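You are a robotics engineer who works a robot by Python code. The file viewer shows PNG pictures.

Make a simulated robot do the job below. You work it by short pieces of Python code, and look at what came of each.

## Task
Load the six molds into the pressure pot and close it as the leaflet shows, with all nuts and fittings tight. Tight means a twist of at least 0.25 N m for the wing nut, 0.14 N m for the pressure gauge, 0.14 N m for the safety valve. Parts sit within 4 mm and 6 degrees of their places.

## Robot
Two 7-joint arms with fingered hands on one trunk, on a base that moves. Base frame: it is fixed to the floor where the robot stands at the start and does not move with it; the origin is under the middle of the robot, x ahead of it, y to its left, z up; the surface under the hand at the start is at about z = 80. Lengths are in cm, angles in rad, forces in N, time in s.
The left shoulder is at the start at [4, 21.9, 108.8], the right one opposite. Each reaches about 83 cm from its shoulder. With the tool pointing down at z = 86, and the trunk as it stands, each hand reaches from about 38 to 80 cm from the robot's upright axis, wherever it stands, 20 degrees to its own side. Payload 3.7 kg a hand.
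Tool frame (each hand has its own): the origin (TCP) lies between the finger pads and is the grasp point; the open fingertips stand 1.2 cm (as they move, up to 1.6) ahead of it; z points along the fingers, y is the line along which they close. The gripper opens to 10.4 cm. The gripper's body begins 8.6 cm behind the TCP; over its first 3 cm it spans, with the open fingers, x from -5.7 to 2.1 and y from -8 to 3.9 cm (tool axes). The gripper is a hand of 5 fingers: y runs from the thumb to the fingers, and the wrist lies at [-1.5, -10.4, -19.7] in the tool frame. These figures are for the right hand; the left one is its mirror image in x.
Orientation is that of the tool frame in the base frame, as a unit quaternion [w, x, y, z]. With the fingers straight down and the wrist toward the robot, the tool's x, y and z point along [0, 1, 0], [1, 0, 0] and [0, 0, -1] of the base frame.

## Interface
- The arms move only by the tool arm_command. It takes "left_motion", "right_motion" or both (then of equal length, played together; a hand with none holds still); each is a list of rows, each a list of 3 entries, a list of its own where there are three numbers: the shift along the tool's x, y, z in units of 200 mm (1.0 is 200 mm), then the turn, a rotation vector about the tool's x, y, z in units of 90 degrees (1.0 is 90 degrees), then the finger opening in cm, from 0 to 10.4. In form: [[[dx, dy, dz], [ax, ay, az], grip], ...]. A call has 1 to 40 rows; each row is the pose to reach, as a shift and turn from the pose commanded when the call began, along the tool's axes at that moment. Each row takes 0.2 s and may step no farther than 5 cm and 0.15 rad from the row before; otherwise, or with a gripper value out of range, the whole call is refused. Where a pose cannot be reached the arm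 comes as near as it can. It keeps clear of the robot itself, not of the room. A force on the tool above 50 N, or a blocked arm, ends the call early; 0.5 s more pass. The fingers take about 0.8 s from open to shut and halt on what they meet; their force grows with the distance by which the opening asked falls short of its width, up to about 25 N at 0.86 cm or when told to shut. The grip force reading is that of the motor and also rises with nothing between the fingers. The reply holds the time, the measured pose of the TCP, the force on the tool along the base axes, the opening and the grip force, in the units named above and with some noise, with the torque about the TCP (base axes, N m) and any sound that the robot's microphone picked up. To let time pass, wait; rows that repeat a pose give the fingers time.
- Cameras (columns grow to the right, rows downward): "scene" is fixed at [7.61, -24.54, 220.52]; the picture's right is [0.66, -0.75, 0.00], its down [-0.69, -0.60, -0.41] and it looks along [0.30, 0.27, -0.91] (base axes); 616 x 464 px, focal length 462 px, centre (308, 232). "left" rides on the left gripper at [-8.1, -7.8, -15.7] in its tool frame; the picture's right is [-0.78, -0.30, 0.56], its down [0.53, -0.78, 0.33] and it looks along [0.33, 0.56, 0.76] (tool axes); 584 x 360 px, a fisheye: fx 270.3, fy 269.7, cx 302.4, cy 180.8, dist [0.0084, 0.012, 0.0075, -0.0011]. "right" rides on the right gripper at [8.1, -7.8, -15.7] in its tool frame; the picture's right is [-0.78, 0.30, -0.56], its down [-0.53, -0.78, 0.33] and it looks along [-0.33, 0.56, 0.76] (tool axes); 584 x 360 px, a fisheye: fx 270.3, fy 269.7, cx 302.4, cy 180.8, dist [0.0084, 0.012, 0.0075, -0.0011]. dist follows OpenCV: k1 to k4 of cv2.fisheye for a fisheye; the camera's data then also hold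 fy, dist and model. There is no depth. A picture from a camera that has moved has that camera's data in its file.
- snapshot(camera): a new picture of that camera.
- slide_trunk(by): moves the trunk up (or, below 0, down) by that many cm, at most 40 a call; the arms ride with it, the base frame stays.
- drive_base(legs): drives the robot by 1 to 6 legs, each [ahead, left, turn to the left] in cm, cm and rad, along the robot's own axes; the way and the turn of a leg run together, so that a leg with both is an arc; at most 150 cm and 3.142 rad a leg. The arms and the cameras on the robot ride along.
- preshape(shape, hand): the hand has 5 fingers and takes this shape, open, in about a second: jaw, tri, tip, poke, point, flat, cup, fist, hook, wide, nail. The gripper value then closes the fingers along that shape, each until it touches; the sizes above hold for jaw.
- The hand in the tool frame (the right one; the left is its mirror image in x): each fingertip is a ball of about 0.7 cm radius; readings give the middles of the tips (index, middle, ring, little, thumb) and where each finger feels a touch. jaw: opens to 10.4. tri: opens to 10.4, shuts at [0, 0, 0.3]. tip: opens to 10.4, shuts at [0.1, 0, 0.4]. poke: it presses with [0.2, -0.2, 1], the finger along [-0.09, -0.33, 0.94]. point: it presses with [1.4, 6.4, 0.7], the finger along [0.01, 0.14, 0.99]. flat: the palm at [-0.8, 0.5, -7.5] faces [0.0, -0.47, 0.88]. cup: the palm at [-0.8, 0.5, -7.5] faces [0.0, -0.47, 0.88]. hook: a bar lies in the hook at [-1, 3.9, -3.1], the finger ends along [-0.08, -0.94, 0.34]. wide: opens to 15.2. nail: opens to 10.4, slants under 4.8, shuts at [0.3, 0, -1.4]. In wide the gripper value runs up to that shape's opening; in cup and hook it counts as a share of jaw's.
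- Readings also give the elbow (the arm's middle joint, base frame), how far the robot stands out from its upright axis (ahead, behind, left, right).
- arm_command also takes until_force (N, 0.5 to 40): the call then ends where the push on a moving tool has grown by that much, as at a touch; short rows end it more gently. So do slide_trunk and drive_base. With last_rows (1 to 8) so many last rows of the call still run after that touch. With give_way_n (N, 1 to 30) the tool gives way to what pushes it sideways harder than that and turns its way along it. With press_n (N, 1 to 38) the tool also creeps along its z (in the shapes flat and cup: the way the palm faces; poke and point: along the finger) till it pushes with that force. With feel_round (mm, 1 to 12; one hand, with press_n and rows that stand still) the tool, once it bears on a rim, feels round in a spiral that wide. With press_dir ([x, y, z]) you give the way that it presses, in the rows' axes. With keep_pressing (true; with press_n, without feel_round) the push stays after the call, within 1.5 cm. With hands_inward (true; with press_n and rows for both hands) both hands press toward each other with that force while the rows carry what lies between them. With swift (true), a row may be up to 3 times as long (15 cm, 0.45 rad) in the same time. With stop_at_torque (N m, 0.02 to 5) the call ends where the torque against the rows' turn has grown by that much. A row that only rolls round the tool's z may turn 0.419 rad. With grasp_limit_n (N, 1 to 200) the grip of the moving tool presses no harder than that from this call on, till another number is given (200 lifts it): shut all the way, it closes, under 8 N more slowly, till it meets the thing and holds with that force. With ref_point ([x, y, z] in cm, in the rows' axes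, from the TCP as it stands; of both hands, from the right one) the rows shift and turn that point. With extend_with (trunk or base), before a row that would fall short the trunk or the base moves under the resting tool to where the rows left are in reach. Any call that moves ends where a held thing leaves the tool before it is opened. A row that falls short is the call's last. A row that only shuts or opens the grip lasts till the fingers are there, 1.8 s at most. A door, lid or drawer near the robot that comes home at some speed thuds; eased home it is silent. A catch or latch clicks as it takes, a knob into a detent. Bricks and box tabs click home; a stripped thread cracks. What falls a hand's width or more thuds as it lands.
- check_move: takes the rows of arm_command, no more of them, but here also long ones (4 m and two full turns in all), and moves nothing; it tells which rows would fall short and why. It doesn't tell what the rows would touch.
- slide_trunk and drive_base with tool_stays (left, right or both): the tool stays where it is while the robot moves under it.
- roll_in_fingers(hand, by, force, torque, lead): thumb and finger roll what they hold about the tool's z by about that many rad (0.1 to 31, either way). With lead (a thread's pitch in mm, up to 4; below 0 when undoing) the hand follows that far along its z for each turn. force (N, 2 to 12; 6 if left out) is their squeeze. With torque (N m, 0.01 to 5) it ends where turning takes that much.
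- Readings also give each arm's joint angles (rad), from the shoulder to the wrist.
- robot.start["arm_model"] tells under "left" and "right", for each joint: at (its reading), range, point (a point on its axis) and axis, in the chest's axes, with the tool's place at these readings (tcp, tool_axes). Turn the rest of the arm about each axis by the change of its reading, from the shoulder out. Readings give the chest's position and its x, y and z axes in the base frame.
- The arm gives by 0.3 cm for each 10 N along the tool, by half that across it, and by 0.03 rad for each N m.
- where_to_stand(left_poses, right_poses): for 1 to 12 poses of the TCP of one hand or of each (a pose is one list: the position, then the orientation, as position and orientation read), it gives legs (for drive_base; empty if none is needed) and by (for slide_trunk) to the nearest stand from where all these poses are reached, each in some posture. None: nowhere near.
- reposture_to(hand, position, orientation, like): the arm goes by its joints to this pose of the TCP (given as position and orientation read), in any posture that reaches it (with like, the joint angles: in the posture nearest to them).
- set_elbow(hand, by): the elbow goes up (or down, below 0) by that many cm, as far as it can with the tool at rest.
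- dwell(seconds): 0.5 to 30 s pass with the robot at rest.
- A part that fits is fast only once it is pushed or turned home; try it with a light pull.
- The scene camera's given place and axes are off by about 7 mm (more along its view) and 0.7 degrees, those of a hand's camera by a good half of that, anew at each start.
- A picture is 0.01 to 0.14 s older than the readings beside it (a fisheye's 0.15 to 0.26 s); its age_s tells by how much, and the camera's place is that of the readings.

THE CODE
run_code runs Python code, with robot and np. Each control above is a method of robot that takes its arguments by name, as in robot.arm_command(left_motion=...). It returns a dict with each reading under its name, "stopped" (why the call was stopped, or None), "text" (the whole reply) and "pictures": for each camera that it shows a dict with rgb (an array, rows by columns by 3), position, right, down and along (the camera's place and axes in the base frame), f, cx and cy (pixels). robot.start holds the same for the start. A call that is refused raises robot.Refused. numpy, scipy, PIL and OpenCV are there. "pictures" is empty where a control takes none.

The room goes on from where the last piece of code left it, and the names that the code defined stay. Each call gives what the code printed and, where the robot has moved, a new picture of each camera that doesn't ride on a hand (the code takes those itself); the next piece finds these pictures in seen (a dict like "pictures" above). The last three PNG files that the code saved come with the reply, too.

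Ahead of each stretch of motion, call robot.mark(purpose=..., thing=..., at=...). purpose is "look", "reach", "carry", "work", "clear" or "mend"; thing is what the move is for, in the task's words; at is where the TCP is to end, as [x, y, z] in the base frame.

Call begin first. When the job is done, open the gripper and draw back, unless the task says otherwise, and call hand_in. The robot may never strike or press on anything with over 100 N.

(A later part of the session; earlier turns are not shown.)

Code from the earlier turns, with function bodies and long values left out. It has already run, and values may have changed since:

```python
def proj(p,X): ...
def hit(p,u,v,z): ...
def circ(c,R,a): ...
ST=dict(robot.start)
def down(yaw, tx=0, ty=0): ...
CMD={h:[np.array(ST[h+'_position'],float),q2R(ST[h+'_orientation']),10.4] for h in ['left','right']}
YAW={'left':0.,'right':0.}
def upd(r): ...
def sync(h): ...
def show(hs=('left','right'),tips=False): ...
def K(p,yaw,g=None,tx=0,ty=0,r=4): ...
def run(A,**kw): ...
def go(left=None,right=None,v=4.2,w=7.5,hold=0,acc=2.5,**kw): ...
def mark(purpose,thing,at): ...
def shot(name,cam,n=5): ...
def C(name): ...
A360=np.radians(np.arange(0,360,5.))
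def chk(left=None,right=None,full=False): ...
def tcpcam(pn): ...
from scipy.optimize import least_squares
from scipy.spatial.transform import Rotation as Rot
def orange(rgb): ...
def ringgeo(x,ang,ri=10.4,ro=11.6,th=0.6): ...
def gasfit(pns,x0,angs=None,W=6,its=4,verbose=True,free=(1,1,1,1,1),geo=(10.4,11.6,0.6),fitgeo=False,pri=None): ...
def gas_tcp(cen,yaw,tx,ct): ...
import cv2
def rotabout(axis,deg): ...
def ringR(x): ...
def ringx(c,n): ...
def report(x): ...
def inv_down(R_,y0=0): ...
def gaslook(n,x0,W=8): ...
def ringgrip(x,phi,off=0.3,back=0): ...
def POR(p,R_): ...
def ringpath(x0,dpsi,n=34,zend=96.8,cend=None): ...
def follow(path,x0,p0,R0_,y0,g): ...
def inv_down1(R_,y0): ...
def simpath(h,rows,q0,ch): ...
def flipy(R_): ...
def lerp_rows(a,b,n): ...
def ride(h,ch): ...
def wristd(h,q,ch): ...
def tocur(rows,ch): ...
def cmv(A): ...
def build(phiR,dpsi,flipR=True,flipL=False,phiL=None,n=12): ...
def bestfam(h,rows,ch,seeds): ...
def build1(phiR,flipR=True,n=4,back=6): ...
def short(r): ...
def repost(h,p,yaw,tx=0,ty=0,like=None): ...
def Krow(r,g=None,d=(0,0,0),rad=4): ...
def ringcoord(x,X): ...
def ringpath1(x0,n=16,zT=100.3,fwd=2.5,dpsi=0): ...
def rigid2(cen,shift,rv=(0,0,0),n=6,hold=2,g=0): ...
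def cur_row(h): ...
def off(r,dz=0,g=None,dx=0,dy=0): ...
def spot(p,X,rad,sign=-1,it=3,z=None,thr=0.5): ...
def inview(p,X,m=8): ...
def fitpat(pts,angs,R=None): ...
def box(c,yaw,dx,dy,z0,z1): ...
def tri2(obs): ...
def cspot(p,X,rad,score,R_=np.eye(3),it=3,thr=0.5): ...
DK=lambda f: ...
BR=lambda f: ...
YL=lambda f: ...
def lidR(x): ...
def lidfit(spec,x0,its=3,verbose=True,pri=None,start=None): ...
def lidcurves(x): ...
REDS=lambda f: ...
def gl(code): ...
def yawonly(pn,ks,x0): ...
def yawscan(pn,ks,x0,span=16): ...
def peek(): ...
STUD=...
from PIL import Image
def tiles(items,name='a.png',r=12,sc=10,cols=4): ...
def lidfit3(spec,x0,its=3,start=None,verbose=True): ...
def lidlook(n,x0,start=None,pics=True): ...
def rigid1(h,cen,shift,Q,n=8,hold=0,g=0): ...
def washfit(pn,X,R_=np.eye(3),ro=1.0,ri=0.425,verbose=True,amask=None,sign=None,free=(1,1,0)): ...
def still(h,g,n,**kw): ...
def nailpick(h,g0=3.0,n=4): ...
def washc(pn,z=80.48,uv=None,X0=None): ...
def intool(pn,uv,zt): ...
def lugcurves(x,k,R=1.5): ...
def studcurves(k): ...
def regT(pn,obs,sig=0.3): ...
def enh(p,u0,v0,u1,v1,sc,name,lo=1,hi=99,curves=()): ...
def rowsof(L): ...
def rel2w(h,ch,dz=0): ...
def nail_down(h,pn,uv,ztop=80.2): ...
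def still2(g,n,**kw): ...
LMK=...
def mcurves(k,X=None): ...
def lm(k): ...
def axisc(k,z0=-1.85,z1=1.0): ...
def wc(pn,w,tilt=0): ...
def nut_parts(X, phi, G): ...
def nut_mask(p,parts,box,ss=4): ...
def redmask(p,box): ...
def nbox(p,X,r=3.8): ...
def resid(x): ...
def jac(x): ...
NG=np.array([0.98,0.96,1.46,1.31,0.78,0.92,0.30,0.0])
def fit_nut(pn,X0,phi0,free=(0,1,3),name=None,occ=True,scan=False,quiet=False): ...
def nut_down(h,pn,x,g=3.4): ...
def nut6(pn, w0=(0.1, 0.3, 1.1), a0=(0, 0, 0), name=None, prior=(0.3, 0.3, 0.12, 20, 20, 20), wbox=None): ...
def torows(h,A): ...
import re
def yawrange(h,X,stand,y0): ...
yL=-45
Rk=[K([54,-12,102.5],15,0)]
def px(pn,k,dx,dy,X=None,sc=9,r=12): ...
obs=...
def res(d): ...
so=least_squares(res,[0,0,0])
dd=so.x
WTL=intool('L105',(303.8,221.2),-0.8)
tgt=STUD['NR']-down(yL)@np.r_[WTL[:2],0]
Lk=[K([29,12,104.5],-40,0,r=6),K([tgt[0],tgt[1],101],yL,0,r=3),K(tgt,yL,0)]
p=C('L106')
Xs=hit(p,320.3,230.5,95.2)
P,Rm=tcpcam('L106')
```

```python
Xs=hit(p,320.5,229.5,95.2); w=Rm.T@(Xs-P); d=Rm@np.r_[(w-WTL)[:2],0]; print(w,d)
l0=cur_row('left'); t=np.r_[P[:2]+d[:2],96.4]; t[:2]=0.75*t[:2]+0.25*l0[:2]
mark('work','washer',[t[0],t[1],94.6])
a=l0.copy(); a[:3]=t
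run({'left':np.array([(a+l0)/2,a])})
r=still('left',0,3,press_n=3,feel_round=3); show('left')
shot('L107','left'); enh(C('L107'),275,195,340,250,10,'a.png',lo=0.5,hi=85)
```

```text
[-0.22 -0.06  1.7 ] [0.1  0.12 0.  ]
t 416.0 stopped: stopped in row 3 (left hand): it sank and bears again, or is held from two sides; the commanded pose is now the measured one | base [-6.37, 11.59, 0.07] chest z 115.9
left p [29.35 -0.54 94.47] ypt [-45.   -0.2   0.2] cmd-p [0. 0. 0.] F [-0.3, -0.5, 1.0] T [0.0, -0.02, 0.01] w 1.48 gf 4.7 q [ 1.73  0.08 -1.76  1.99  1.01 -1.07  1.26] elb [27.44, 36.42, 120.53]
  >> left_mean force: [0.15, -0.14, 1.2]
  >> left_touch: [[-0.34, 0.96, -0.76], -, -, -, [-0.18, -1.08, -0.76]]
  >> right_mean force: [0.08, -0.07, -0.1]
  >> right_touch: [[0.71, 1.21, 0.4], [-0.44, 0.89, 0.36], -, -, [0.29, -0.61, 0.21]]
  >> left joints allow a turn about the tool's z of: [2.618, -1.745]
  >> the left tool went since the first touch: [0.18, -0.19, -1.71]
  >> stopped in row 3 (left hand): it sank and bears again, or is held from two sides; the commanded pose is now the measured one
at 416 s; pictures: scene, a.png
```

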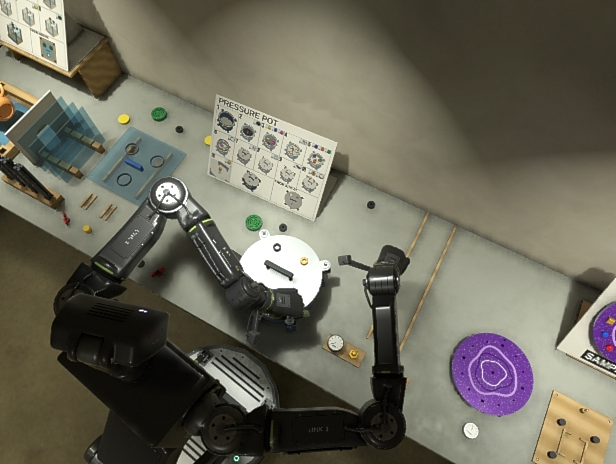

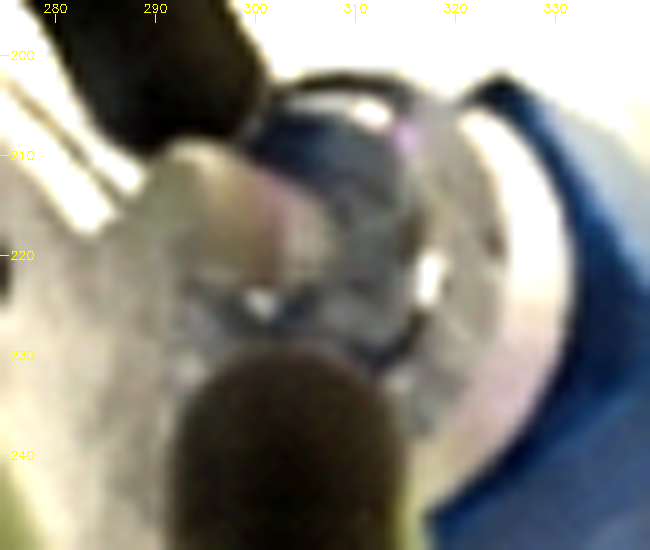

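```python
def nut6b(pn,others=(),name=None,w0=(0.1,0.35,0.12),prior=(0.25,0.25,0.1,20,20,20)):
    P,Rm=tcpcam(pn); base=nut_parts([0,0,-NG[1]],0,NG); F=np.diag([1,-1,-1.]); V=[]
    for n in (pn,)+tuple(others):
        p=C(n); bx=nbox(p,P+Rm@[0,0.2,0],3.6); rm=redmask(p,bx); u0,v0,u1,v1=bx; w=p['rgb'][v0:v1,u0:u1].astype(float)
        wt=np.ones(rm.shape); uu,vv=np.meshgrid(np.arange(u0,u1),np.arange(v0,v1))
        green=(w[...,1]-w[...,0]>3)&(w[...,1]-w[...,2]>20); wt*=1-cv2.dilate(green.astype(np.uint8),np.ones((3,3),np.uint8))
        tp=C(pn)['tips']; o=Rm.T@(p['position']-P); dist=np.linalg.norm(o)
        for i in(0,1,4):
            if tp[i][1]*o[1]>0:
                for d in(0,0.5,1.0,1.5):
                    q=proj(p,P+Rm@(tp[i]+[0,np.sign(tp[i][1])*0.5*d,-d])); wt*=np.hypot(uu-q[0],vv-q[1])>0.85*270/dist
        V.append((p,bx,rm,wt))
    def pose(x): return Rm@Rot.from_rotvec(np.radians(x[3:6])).as_matrix()@F, P+Rm@x[:3]
    def parts(x,i):
        Q,c=pose(x)
        if i: p=V[i][0]; c=c+x[4+2*i]*p['right']+x[5+2*i]*p['down']
        return [c+b@Q.T for b in base]
    no=len(others); x0=np.r_[w0,0,0,0,np.zeros(2*no)]; st=np.r_[.03,.03,.03,1,1,1.,np.ones(2*no)*.03]; pr=np.r_[prior,np.ones(2*no)*0.5]; N=len(x0)
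    def f(x): return np.concatenate([((nut_mask(p,parts(x,i),bx)-rm)*wt).ravel()*(1 if i==0 else 1.5) for i,(p,bx,rm,wt) in enumerate(V)]+[(x-x0)/pr*1.5])
    J=lambda y:np.array([(f(y+np.eye(N)[i]*st[i])-f(y-np.eye(N)[i]*st[i]))/(2*st[i]) for i in range(N)]).T
    so=least_squares(f,x0,jac=J,x_scale=st,max_nfev=30); x=so.x
    Q,c=pose(x); bot=Rm.T@(c-Q[:,2]*NG[1]-P); print(pn,'hub top',x[:3].round(2),'bottom',bot.round(2),'tilt',x[3:6].round(1),x[6:].round(2),'cost',round(so.cost,1))
    if name:
        ims=[]
        for i,(p,bx,rm,wt) in enumerate(V):
            u0,v0,u1,v1=bx; m=nut_mask(p,parts(x,i),bx)
            im=cv2.resize((255*(p['rgb'][v0:v1,u0:u1]/255.)**0.7*(0.7+0.3*wt[...,None])).astype(np.uint8),(480,480),interpolation=cv2.INTER_CUBIC); mm=(cv2.resize(m,(480,480),interpolation=cv2.INTER_CUBIC)>0.5).astype(np.uint8)
            cs,_=cv2.findContours(mm,cv2.RETR_LIST,cv2.CHAIN_APPROX_NONE); cv2.drawContours(im,cs,-1,(0,255,255),1); ims.append(im)
        Image.fromarray(np.hstack(ims)).save(name)
    return bot,x
shot('R107','right')
b1,x1=nut6b('R106',['L106'],'a.png'); b2,x2=nut6b('R107',['L107'],'b.png'); nut6b('R105'); print(ST['right_fingertips'])
```

```text
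R106 hub top [0.29 0.45 0.06] bottom [0.29 0.41 1.02] tilt [ 2.1 -0.1  3.8] [-0.04 -0.03] cost 53.2
R107 hub top [0.29 0.45 0.06] bottom [0.3  0.42 1.02] tilt [1.7 0.  3.9] [-0.07  0.02] cost 61.4
R105 hub top [0.2  0.48 0.15] bottom [0.2  0.41 1.1 ] tilt [ 4.2 -0.1  3. ] [] cost 100.9
[[0.86, 1.62, 0.41], [-0.88, 1.21, 0.28], [-2.52, -0.46, -6.5], [-3.69, -0.48, -6.96], [0.1, -1.05, 0.16]]
at 416 s; pictures: a.png, b.png
```

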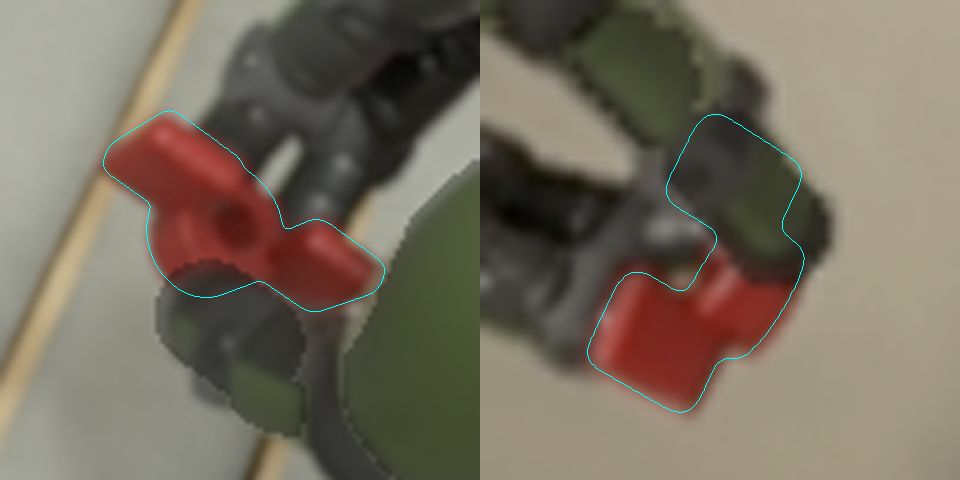

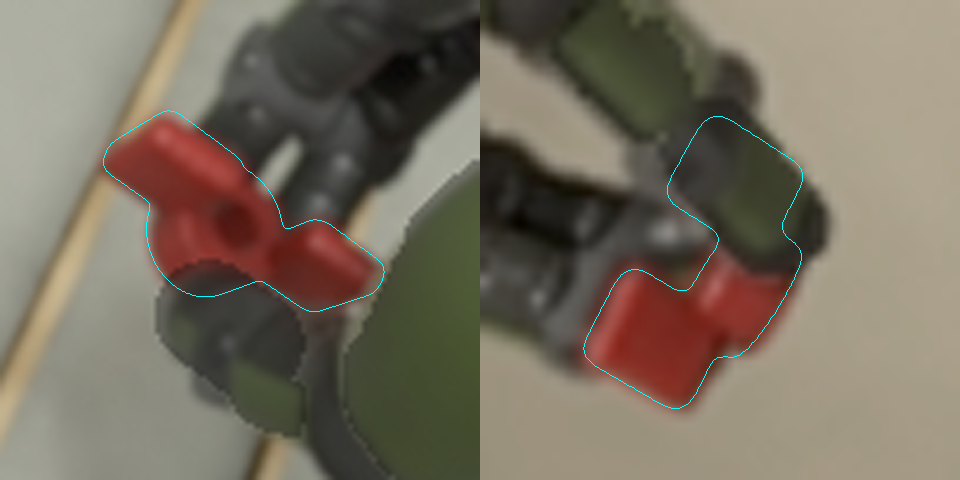

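```python
NA=np.array([0.3,0.40,1.03])
def over(X,w,yaw,z):
    t=np.array(X,float)-down(yaw)@np.r_[w[:2],0]; t[2]=z; return t
print(hit(C('R106'),101,175,95.4), STUD['FR'])
tiles([('R106',STUD['FR'],mcurves('FR')),('R107',STUD['FR'],mcurves('FR'))],'c.png',r=16,sc=9,cols=2)
l0=cur_row('left'); yR=40
tg=over(STUD['FR']+[0.2,0.1,0],NA,yR,98.7)
Lk=[Krow(l0,3.4,(0,0,1.0),1),Krow(l0,3.4,(0,0,7.5),3),K([29,17,103.5],-15,6)]
Rk=[K([52,-7,102.5],25,0),K([tg[0],tg[1],101.5],yR,0,r=2.5),K(tg,yR,0)]
print(chk(left=Lk,right=Rk))
mark('clear','washer',[29,-0.5,96])
run({'left':np.array([off(l0,0.05,2.6),off(l0,0.5,3.4),off(l0,1.6,3.4)])})
mark('carry','wing nut',tg)
go(left=Lk[1:],right=Rk,hold=2)
upd(robot.preshape(shape='tri',hand='left')); CMD['left'][2]=10.4; show()
shot('L108','left'); shot('R108','right')
enh(C('R108'),255,185,335,265,9,'a.png',lo=0.5,hi=95,curves=axisc('FR',-1.65,2))
tiles([('L108',STUD['FR'],axisc('FR',-1.65,2)),('L108',STUD['NR']-[0,0,1],[])],'b.png',r=24,sc=10,cols=2)
```

```text
[47.25  2.18 95.4 ] [47.03  1.59 97.05]
ok 10
t 421.1 stopped: None | base [-6.37, 11.59, 0.07] chest z 115.98
left p [ 28.85  16.86 103.53] ypt [-15.    0.   -0.3] cmd-p [ 0.15  0.14 -0.03] F [0.6, 0.0, 0.4] T [0.03, -0.01, 0.0] w 9.99 gf 0.0 q [ 1.97  0.56 -1.64  2.37  1.26 -1.38  1.55] elb [20.92, 50.31, 126.69]
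right p [46.96  1.32 98.76] ypt [39.9  0.2 -0.5] cmd-p [ 0.16 -0.12 -0.06] F [0.2, 0.0, -0.3] T [0.01, -0.01, 0.0] w 1.34 gf 12.0 q [ 1.53  0.84 -1.43  1.83 -1.82  1.09 -2.73] elb [23.7, -31.03, 115.2]
  >> right_touch: [[0.72, 1.16, 0.43], [-0.39, 0.9, 0.33], -, -, [0.29, -0.69, 0.24]]
at 421 s; pictures: scene, c.png, a.png, b.png
```

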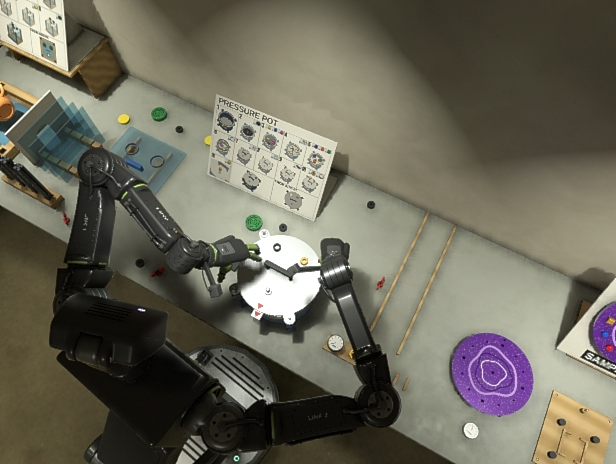

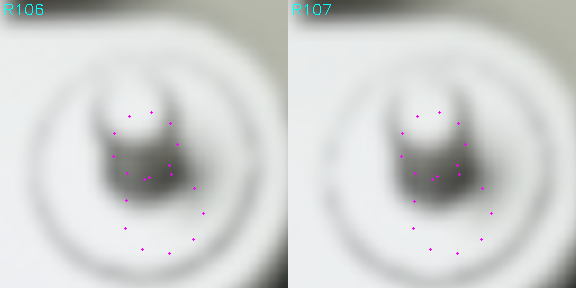

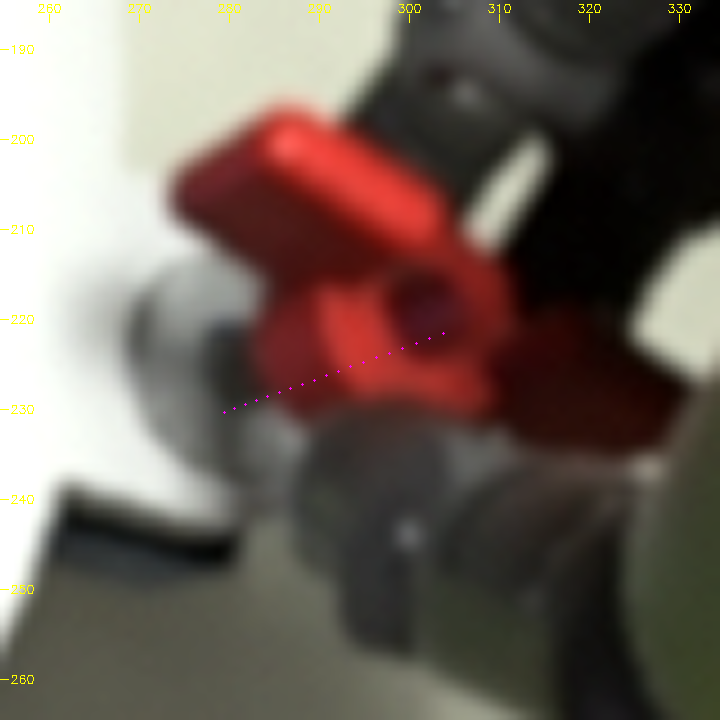

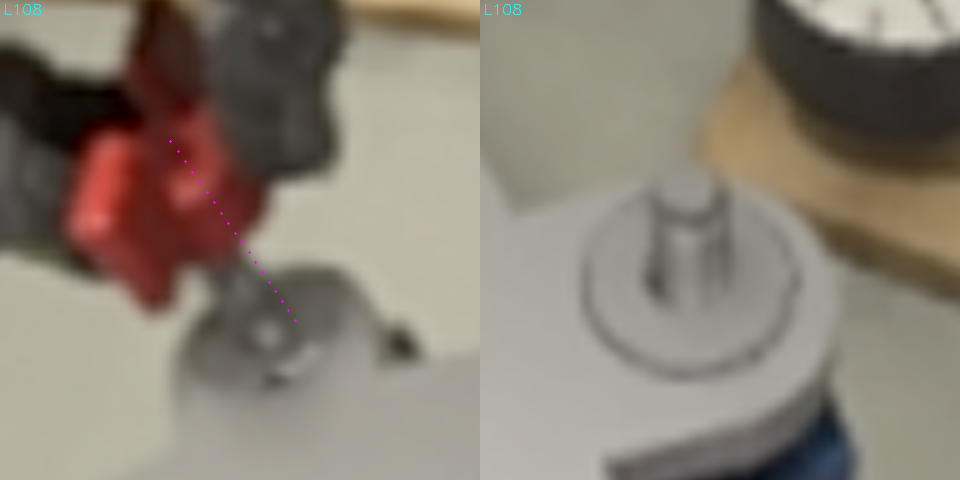

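```python
def fit_ring(pn,pts,r,z,X0):
    p=C(pn); H_=np.array([hit(p,u,v,z) for u,v in pts]); so=least_squares(lambda c:np.linalg.norm(H_[:,:2]-c,axis=1)-r,X0[:2]); return np.r_[so.x,z],so.fun
p=C('R108'); P,Rm=tcpcam('R108')
Xw,e=fit_ring('R108',[(268.6,223),(270,217.5),(274,213.7),(279,212.6),(270.3,231),(274,235.5),(278,238)],1.05,95.3,STUD['FR']); print(Xw,e.round(2), Rm.T@(Xw-P), NA)
enh(p,255,195,315,255,11,'a.png',lo=0.5,hi=99,curves=[circ(Xw,1.05,A360[::3]),circ(Xw,0.4,A360[::6]),np.array([Xw+[0,0,z] for z in np.arange(0,3.6,0.2)])])
nut6b('R108',['L108'],'b.png')
```

```text
[47.3   1.97 95.3 ] [-0.03  0.01  0.02  0.05 -0.01  0.01  0.07] [0.25 0.65 3.51] [0.3  0.4  1.03]
R108 hub top [0.28 0.46 0.13] bottom [0.46 0.46 1.08] tilt [-0.3 10.7 -0.2] [-0.07  0.04] cost 78.9
at 421 s; pictures: a.png, b.png
```

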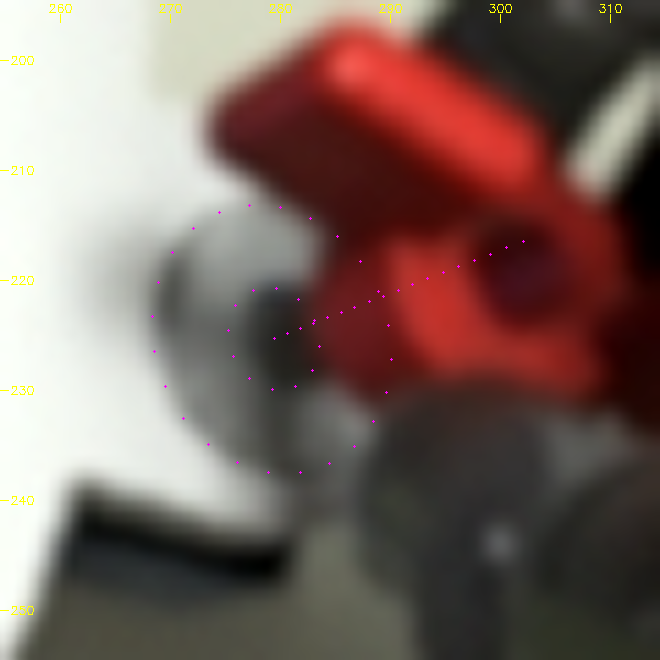

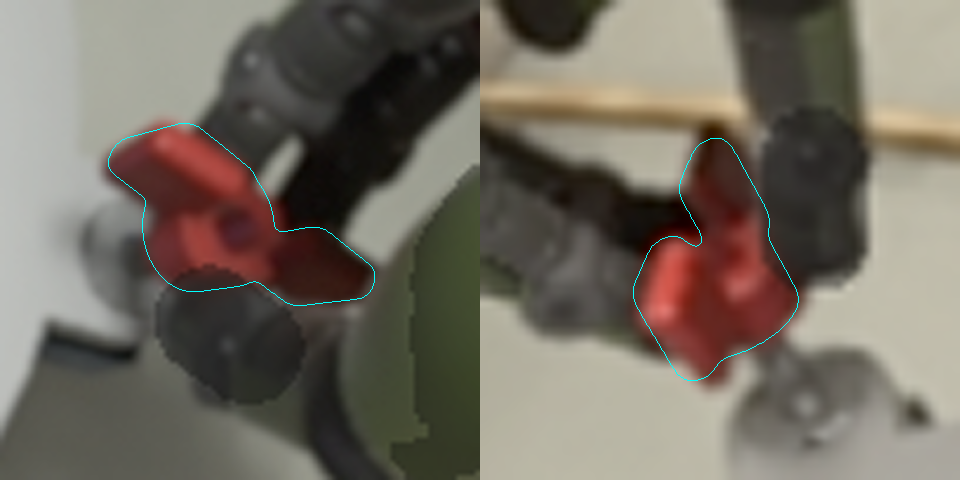

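```python
print(P)
r0=cur_row('right'); a=r0.copy(); a[:3]=[47.17,1.42,98.15]
mark('work','wing nut',[47.17,1.42,97.6])
run({'right':np.array([(a+r0)/2,a])})
r=still('right',0,3,press_n=4,feel_round=2.5); show('right',True)
shot('L109','left'); shot('R109','right')
enh(C('R109'),255,185,335,265,8,'a.png',lo=0.5,hi=95)
tiles([('L108',STUD['FR'],[]),('L109',STUD['FR'],[])],'b.png',r=24,sc=10,cols=2)
```

```text
[46.94  1.39 98.81]
t 428.9 stopped: stopped in row 3 (right hand): it sank and bears again, or is held from two sides; the commanded pose is now the measured one | base [-6.37, 11.59, 0.07] chest z 115.98
right p [47.34  1.47 96.97] ypt [40.  -0.3 -0.1] cmd-p [0. 0. 0.] F [-1.0, -0.7, 1.4] T [0.0, 0.0, -0.01] w 1.37 gf 12.2 q [ 1.49  0.84 -1.44  1.82 -1.86  1.04 -2.73] elb [23.6, -30.87, 114.57]
  tips [[0.86, 1.5, 0.37], [-0.89, 1.16, 0.25], [-2.52, -0.46, -6.5], [-3.69, -0.48, -6.96], [0.02, -1.1, 0.24]]
  >> left_mean force: [0.06, -0.05, -0.04]
  >> right_mean force: [0.42, -0.35, 1.95]
  >> right_touch: [[0.67, 1.04, 0.34], [-0.5, 0.77, 0.31], -, -, [0.33, -0.59, 0.14]]
  >> right joints allow a turn about the tool's z of: [5.934, -0.175]
  >> the right tool went since the first touch: [0.21, -0.05, -1.14]
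  >> stopped in row 3 (right hand): it sank and bears again, or is held from two sides; the commanded pose is now the measured one
at 431 s; pictures: scene, a.png, b.png
```

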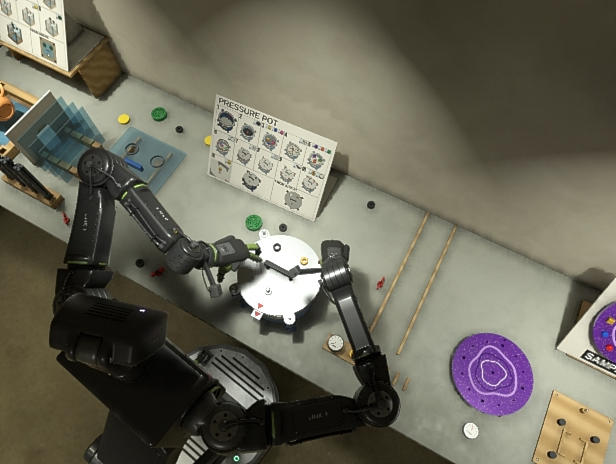

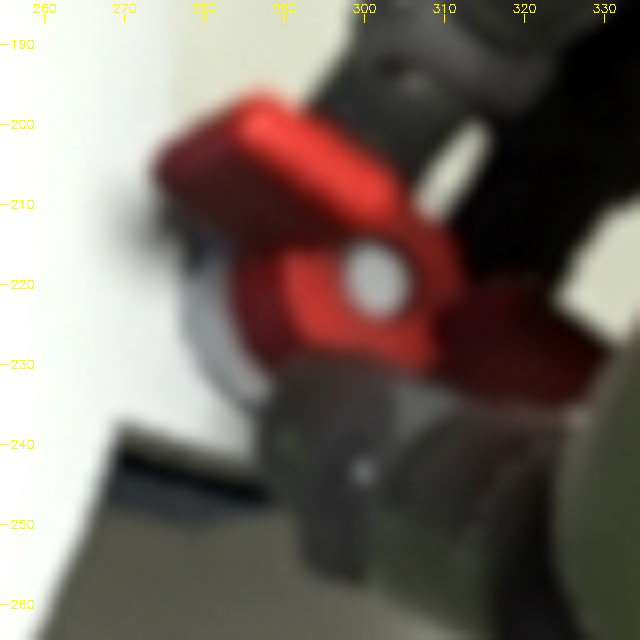

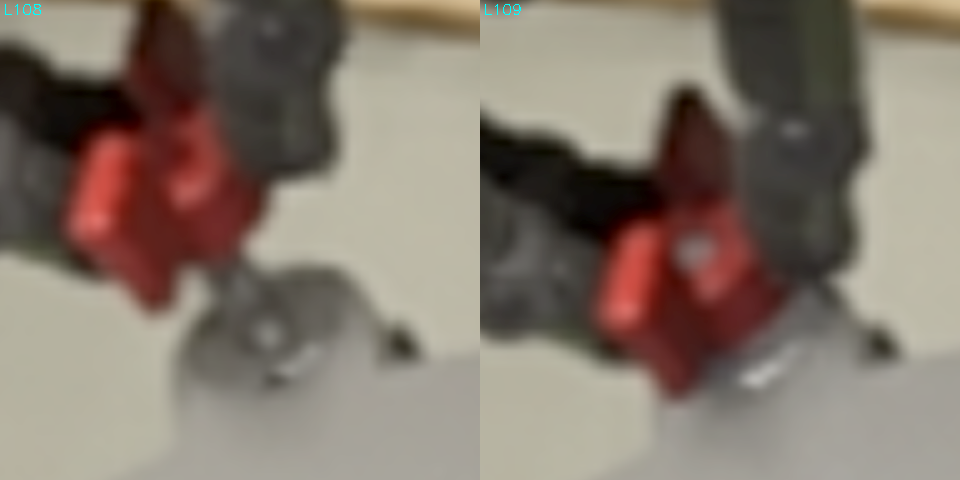

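```python
def roll_rows(ang,step,g,ease=True):
    n=int(np.ceil(abs(ang)/step))+(2 if ease else 0); w=np.ones(n)
    if ease: w[0]=w[-1]=1/3; w[1]=w[-2]=2/3
    a=np.cumsum(w)/w.sum()*ang
    return [[[0,0,0],[0,0,float(x/90)],float(g)] for x in a]
def roll(h,ang,ref,step=12,g=0,check=False,**kw):
    rows=roll_rows(ang,step,g)
    if check: return short(robot.check_move(**{h+'_motion':rows}))
    y0=YAW[h]; r=upd(robot.arm_command(**{h+'_motion':rows},ref_point=[float(ref[0]),float(ref[1]),0.],**kw))
    if r['stopped']:
        m=re.search(r'row (\d+)',r['stopped']); k=int(m.group(1)) if m else len(rows); YAW[h]=y0-rows[k-1][1][2]*90
    else: YAW[h]=y0-ang
    sync(h); CMD[h][2]=g; return r
print(roll('right',330,NA,check=True)); print(roll('right',320,NA,check=True))
```

```text
every row is in reach
every row is in reach
at 433 s; pictures: scene
```

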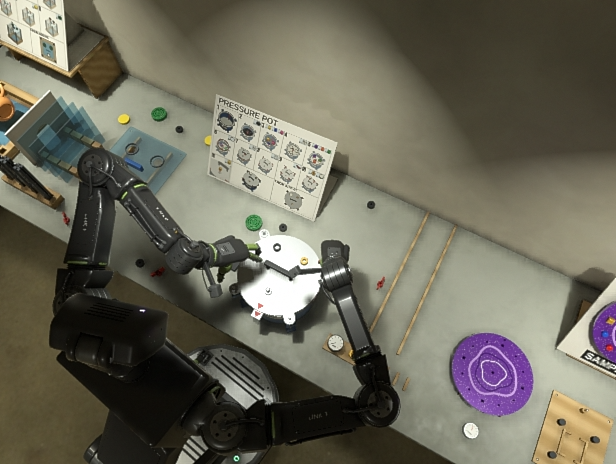

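```python
mark('work','wing nut',[47.3,1.5,96.7])
try:
    r=roll('right',320,NA,step=12,press_n=3,stop_at_torque=0.15)
except robot.Refused as e: print('refused',e)
show('right',True)
shot('L110','left'); shot('R110','right')
enh(C('R110'),255,185,335,265,8,'a.png',lo=0.5,hi=95)
tiles([('L109',STUD['FR'],[]),('L110',STUD['FR'],[])],'b.png',r=24,sc=10,cols=2)
```

```text
t 439.4 stopped: None | base [-6.37, 11.59, 0.07] chest z 115.98
right p [47.5   1.41 96.71] ypt [-279.9   -0.1   -0.2] cmd-p [0. 0. 0.] F [-0.7, -0.6, 2.3] T [0.03, -0.01, 0.06] w 1.33 gf 10.3 q [ 2.06  0.6  -2.35  1.49 -0.48  0.73  2.07] elb [24.91, -25.34, 127.54]
  tips [[0.76, 1.61, 0.4], [-0.73, 1.18, 0.36], [-2.52, -0.46, -6.5], [-3.69, -0.48, -6.96], [0.19, -1.14, 0.27]]
  >> right_touch: [[0.79, 1.2, 0.37], [-0.51, 0.78, 0.36], -, -, [0.32, -0.61, 0.2]]
  >> right joints allow a turn about the tool's z of: [0.349, -5.411]
at 441 s; pictures: scene, a.png, b.png
```

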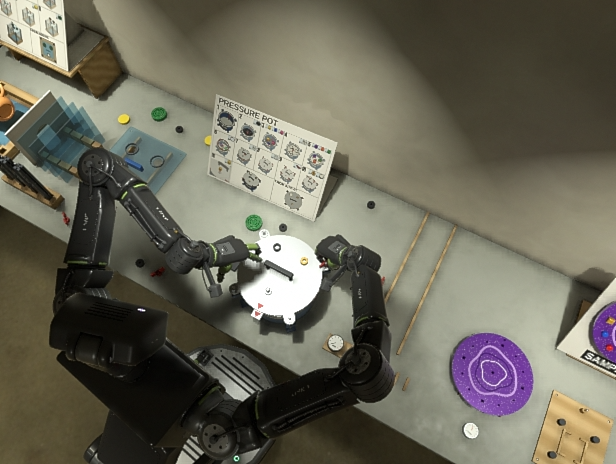

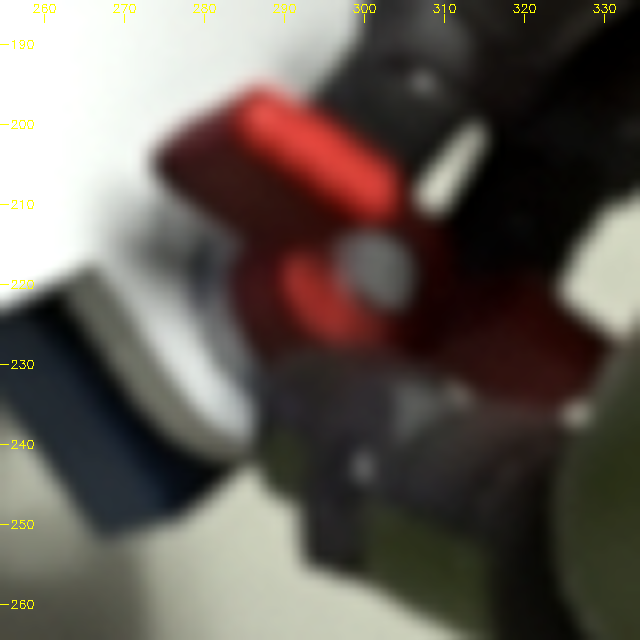

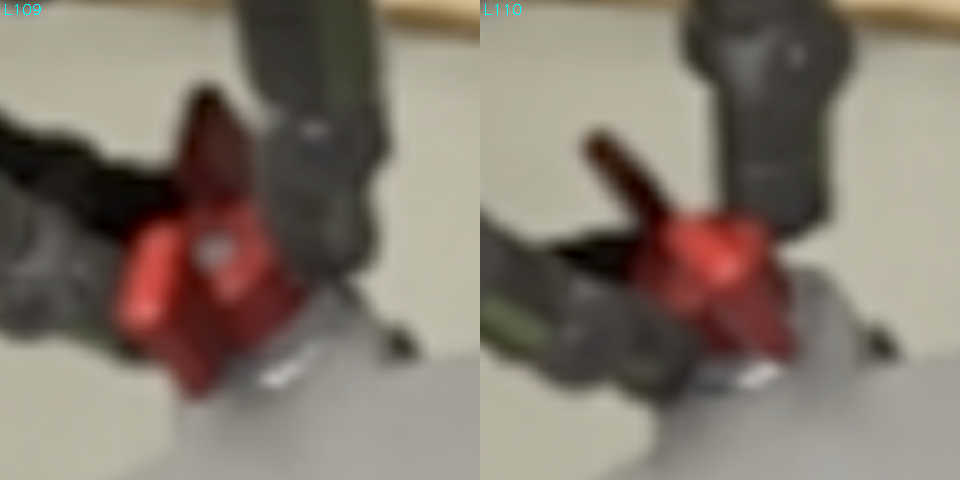

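```python
AX={'FR':np.array([47.37,1.9])}
def prof(ang,step):
    n=int(np.ceil(abs(ang)/step))+2; w=np.ones(n); w[0]=w[-1]=1/3; w[1]=w[-2]=2/3
    return np.cumsum(w)/w.sum()
def axrow(ax,ref,yaw,z,g):
    t=np.r_[ax[:2],z]-down(yaw)@np.r_[ref[:2],0]; return np.r_[t,yaw,0,0,g]
def back_rows(h,ax,ref0,ref1,yaw1,z1,g=5.5,lift=0.9,step=21,g1=None):
    r0=cur_row(h); y0=r0[3]; z0=r0[2]; ref0=np.array(ref0[:2]); ref1=np.array(ref1[:2]); mid=np.array([0,0.0])
    rows=[axrow(ax,ref0*0.7,y0,z0+0.05,g*0.7),axrow(ax,ref0*0.2,y0,z0+0.4,g)]
    f=prof(yaw1-y0,step); n=len(f)
    for i,s in enumerate(f):
        e=np.clip((i-(n-4))/3,0,1); rows.append(axrow(ax,ref1*e*0.7,y0+(yaw1-y0)*s,(z0+lift*min(0.75+i*0.25,1))*(1-e*0.8)+z1*e*0.8,g))
    rows.append(axrow(ax,ref1,yaw1,z1,g1 or g*0.75))
    return np.array(rows)
def level(h):
    # take the tiny measured tilt out of the commanded pose by one plain row next time
    return inv_down1(CMD[h][1],YAW[h])
print(level('right'))
REF={'right':np.array([0.15,0.35]),'left':np.array([-0.15,0.35])}
rows=back_rows('right',AX['FR'],NA,REF['right'],44,96.8); print(rows.round(2))
print(short(cmv({'right':rows})))
```

```text
[-279.87   -0.13   -0.22]
[[  47.53    1.59   96.76 -279.87    0.      0.      3.85]
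 [  47.42    1.81   97.11 -279.87    0.      0.      5.5 ]
 [  47.37    1.9    97.38 -273.12    0.      0.      5.5 ]
 [  47.37    1.9    97.61 -259.63    0.      0.      5.5 ]
 [  47.37    1.9    97.61 -239.39    0.      0.      5.5 ]
 [  47.37    1.9    97.61 -219.14    0.      0.      5.5 ]
 [  47.37    1.9    97.61 -198.9     0.      0.      5.5 ]
 [  47.37    1.9    97.61 -178.66    0.      0.      5.5 ]
 [  47.37    1.9    97.61 -158.42    0.      0.      5.5 ]
 [  47.37    1.9    97.61 -138.18    0.      0.      5.5 ]
 [  47.37    1.9    97.61 -117.93    0.      0.      5.5 ]
 [  47.37    1.9    97.61  -97.69    0.      0.      5.5 ]
 [  47.37    1.9    97.61  -77.45    0.      0.      5.5 ]
 [  47.37    1.9    97.61  -57.21    0.      0.      5.5 ]
 [  47.37    1.9    97.61  -36.97    0.      0.      5.5 ]
 [  47.37    1.9    97.61  -16.73    0.      0.      5.5 ]
 [  47.37    1.9    97.61    3.52    0.      0.      5.5 ]
 [  47.31    1.84   97.39   23.76    0.      0.      5.5 ]
 [  47.28    1.75   97.18   37.25    0.      0.      5.5 ]
 [  47.27    1.65   96.96   44.      0.      0.      5.5 ]
 [  47.22    1.55   96.8    44.      0.      0.      4.12]]
every row is in reach
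at 444 s; pictures: scene
```

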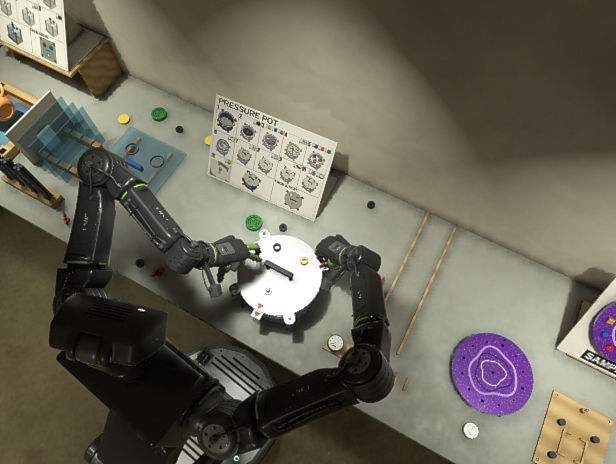

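```python
rows=back_rows('right',AX['FR'],NA,REF['right'],44,96.8,g=6.0,lift=1.1,step=20,g1=5.0)
rows=np.r_[rows,rows[-1:]]
mark('reach','wing nut',rows[-1][:3])
try: run({'right':rows})
except robot.Refused as e: print('refused',e)
show('right',True)
shot('R111','right'); x=fit_nut('R111',np.r_[AX['FR'],95.7],167,free=(0,1,3),name='a.png'); P,Rm=tcpcam('R111'); print(P,Rm.T@(x[:3]-P))
shot('L111','left'); tiles([('L111',STUD['FR'],[])],'b.png',r=24,sc=10,cols=1)
```

```text
refused row 4 steps farther than a row can; nothing moved
t 439.4 stopped: None | base [-6.37, 11.59, 0.07] chest z 115.98
right p [47.5   1.41 96.71] ypt [-279.9   -0.1   -0.2] cmd-p [0. 0. 0.] F [-0.7, -0.6, 2.3] T [0.03, -0.01, 0.06] w 1.33 gf 10.3 q [ 2.06  0.6  -2.35  1.49 -0.48  0.73  2.07] elb [24.91, -25.34, 127.54]
  tips [[0.76, 1.61, 0.4], [-0.73, 1.18, 0.36], [-2.52, -0.46, -6.5], [-3.69, -0.48, -6.96], [0.19, -1.14, 0.27]]
  >> right_touch: [[0.79, 1.2, 0.37], [-0.51, 0.78, 0.36], -, -, [0.32, -0.61, 0.2]]
  >> right joints allow a turn about the tool's z of: [0.349, -5.411]
R111 nut [ 47.48   2.01  95.7  164.95] cost 14.1
[47.55  1.56 96.71] [0.15 0.42 1.01]
at 446 s; pictures: scene, a.png, b.png
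```

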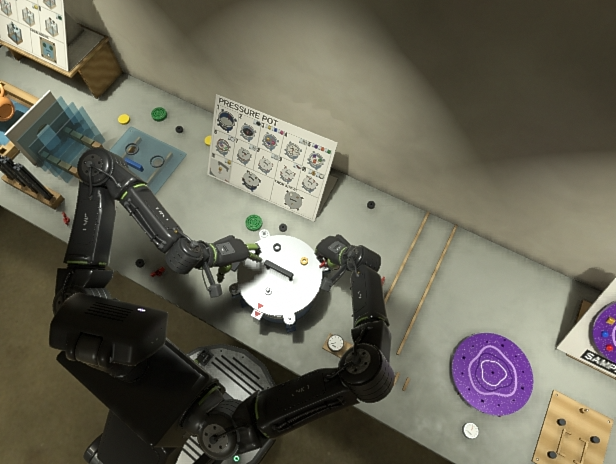

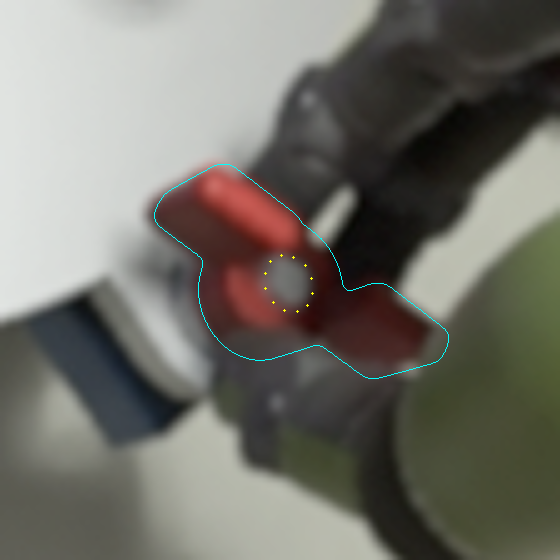

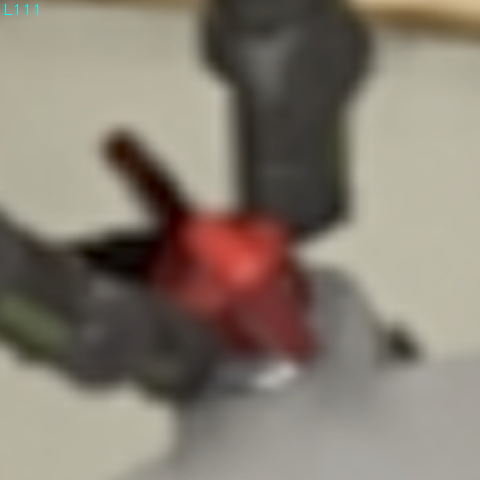

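```python
def runz(h,A,**kw):
    # rows [x,y,z,yaw,_,_,g]; the turn is a pure roll about the tool's present z
    p0,R0_,_=CMD[h]; y0=YAW[h]=inv_down1(R0_,YAW[h])[0]
    rows=[[((a[:3]-p0)@R0_/20).tolist(),[0,0,float((y0-a[3])/90)],float(a[6])] for a in A]
    r=upd(robot.arm_command(**{h+'_motion':rows},**kw)); k=len(A)
    if r['stopped']:
        m=re.search(r'row (\d+)',r['stopped']); k=int(m.group(1)) if m else k
    e=A[k-1]; YAW[h]=e[3]; CMD[h]=[e[:3].copy(),R0_@Rot.from_rotvec([0,0,np.radians(y0-e[3])]).as_matrix(),float(e[6])]
    if r['stopped'] or any(q in kw for q in('press_n','give_way_n','ref_point')) or 'short' in r['text']: sync(h)
    return r
def back_rows(h,ax,ref0,ref1,yaw1,z1,g=6.0,lift=1.1,step=20,g1=5.0):
    r0=cur_row(h); y0=r0[3]; z0=r0[2]; ref0=np.array(ref0[:2]); ref1=np.array(ref1[:2]); zz=np.zeros(2)
    rows=[axrow(ax,ref0*0.7,y0,z0+0.05,g*0.7),axrow(ax,ref0*0.2,y0,z0+0.55*lift,g)]
    f=prof(yaw1-y0,step)
    for s in f[:-1]: rows.append(axrow(ax,zz,y0+(yaw1-y0)*s,z0+lift,g))
    rows.append(axrow(ax,ref1*0.4,yaw1,0.6*(z0+lift)+0.4*z1,g)); rows.append(axrow(ax,ref1,yaw1,z1,g1))
    return np.array(rows)
AX['FR']=np.array([47.4,1.93])
rows=back_rows('right',AX['FR'],NA,REF['right'],44,96.8); rows=np.r_[rows,rows[-1:]]
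try: runz('right',rows)
except robot.Refused as e: print('refused',e)
show('right',True)
shot('R111','right'); x=fit_nut('R111',np.r_[AX['FR'],95.7],167,free=(0,1,3),name='a.png'); P,Rm=tcpcam('R111'); print(P,Rm.T@(x[:3]-P))
shot('L111','left'); tiles([('L111',STUD['FR'],[])],'b.png',r=24,sc=10,cols=1)
```

```text
t 453.1 stopped: None | base [-6.37, 11.59, 0.07] chest z 116.13
right p [47.38  1.59 96.73] ypt [43.9 -0.4 -0.4] cmd-p [-0.13 -0.01  0.07] F [0.2, -0.6, -0.2] T [0.02, -0.01, 0.02] w 4.78 gf 0.1 q [ 1.99  0.75 -2.13  1.79 -1.56  0.64 -2.77] elb [23.44, -28.84, 125.11]
  tips [[0.91, 3.08, 0.42], [-0.9, 3.11, 0.41], [-2.43, -0.69, -5.6], [-3.75, -0.73, -6.18], [-0.05, -3.12, 0.26]]
  >> right joints allow a turn about the tool's z of: [5.934, 0.0]
R111 nut [ 47.31   1.7   95.7  168.75] cost 13.8
[47.34  1.47 96.72] [0.19 0.14 1.01]
at 455 s; pictures: scene, a.png, b.png
```

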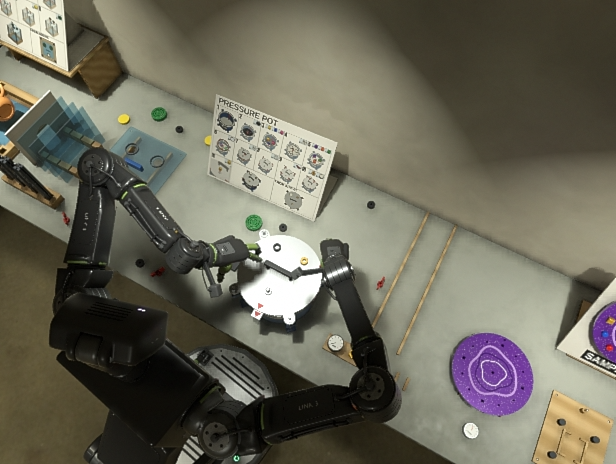

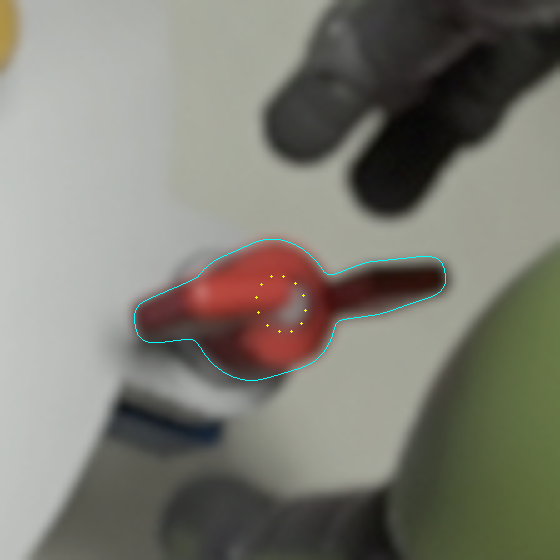

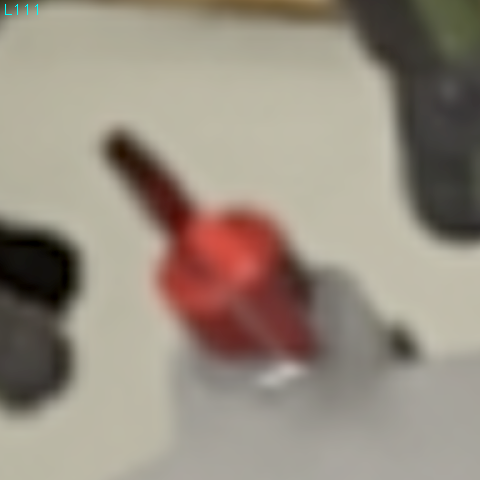

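```python
mark('work','wing nut',[47.3,1.5,96.5])
r0=cur_row('right'); d=CMD['right'][1]@[0,-0.08,0]
runz('right',np.array([off(r0,0,3.0,d[0],d[1]),off(r0,0,0,d[0],d[1])]),grasp_limit_n=14); show('right',True)
shot('R112','right'); x=fit_nut('R112',np.r_[AX['FR'],95.7],150,free=(0,1,3),name='a.png'); P,Rm=tcpcam('R112'); w=Rm.T@(x[:3]-P); print(P,w)
```

```text
t 458.1 stopped: None | base [-6.37, 11.6, 0.07] chest z 116.13
right p [47.23  1.77 96.66] ypt [44.2 -0.4 -0.4] cmd-p [-0.04 -0.25  0.14] F [0.0, 1.3, -0.2] T [0.04, -0.01, 0.02] w 1.46 gf 14.0 q [ 1.99  0.75 -2.13  1.8  -1.57  0.63 -2.77] elb [23.44, -28.84, 125.11]
  tips [[0.91, 1.25, 0.45], [-0.95, 1.68, 0.28], [-2.47, -0.66, -6.11], [-3.68, -0.81, -6.73], [-0.13, -1.29, 0.17]]
  >> right_touch: [[0.66, 0.9, 0.41], [-1.18, 1.32, 0.31], -, -, [0.05, -0.77, 0.2]]
  >> right joints allow a turn about the tool's z of: [5.934, 0.0]
R112 nut [ 47.36   1.75  95.7  170.02] cost 9.5
[47.23  1.59 96.75] [0.03 0.2  1.05]
at 459 s; pictures: scene, a.png
```

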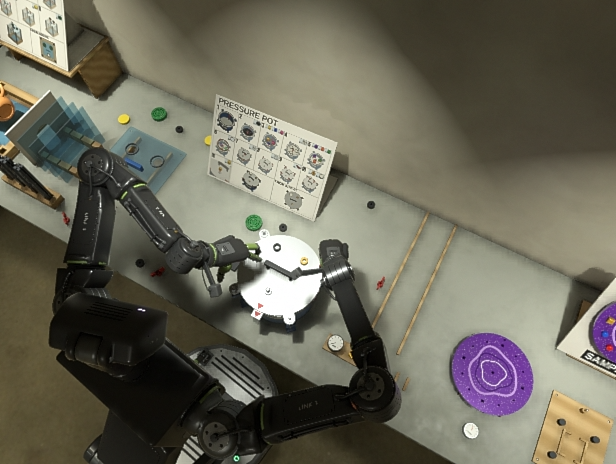

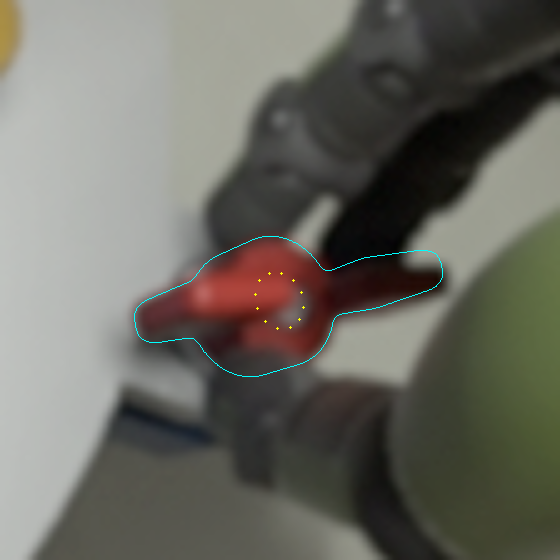

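```python
print(roll('right',335,[0.13,0.14],check=True))
r=roll('right',335,[0.13,0.14],step=12,press_n=2,stop_at_torque=0.15)
show('right',True)
shot('L113','left'); shot('R113','right')
enh(C('R113'),255,185,335,265,7,'a.png',lo=0.5,hi=95)
tiles([('L111',STUD['FR'],[]),('L113',STUD['FR'],[])],'b.png',r=24,sc=10,cols=2)
```

```text
every row is in reach
t 467.5 stopped: None | base [-6.37, 11.6, 0.07] chest z 116.01
right p [47.18  1.7  96.59] ypt [-291.2   -0.1    0. ] cmd-p [0. 0. 0.] F [-4.7, -0.3, 2.1] T [0.03, -0.01, 0.05] w 1.42 gf 14.5 q [ 2.11  0.62 -2.4   1.61 -0.61  0.56  2.36] elb [24.18, -25.78, 128.47]
  tips [[0.9, 1.19, 0.42], [-0.85, 1.48, 0.29], [-2.49, -0.46, -6.64], [-3.72, -0.51, -7.09], [0.04, -1.18, 0.13]]
  >> right_touch: [[0.65, 0.88, 0.38], [-1.13, 0.98, 0.35], -, -, [0.04, -0.69, 0.2]]
  >> right joints allow a turn about the tool's z of: [0.175, -5.585]
at 469 s; pictures: scene, a.png, b.png
```

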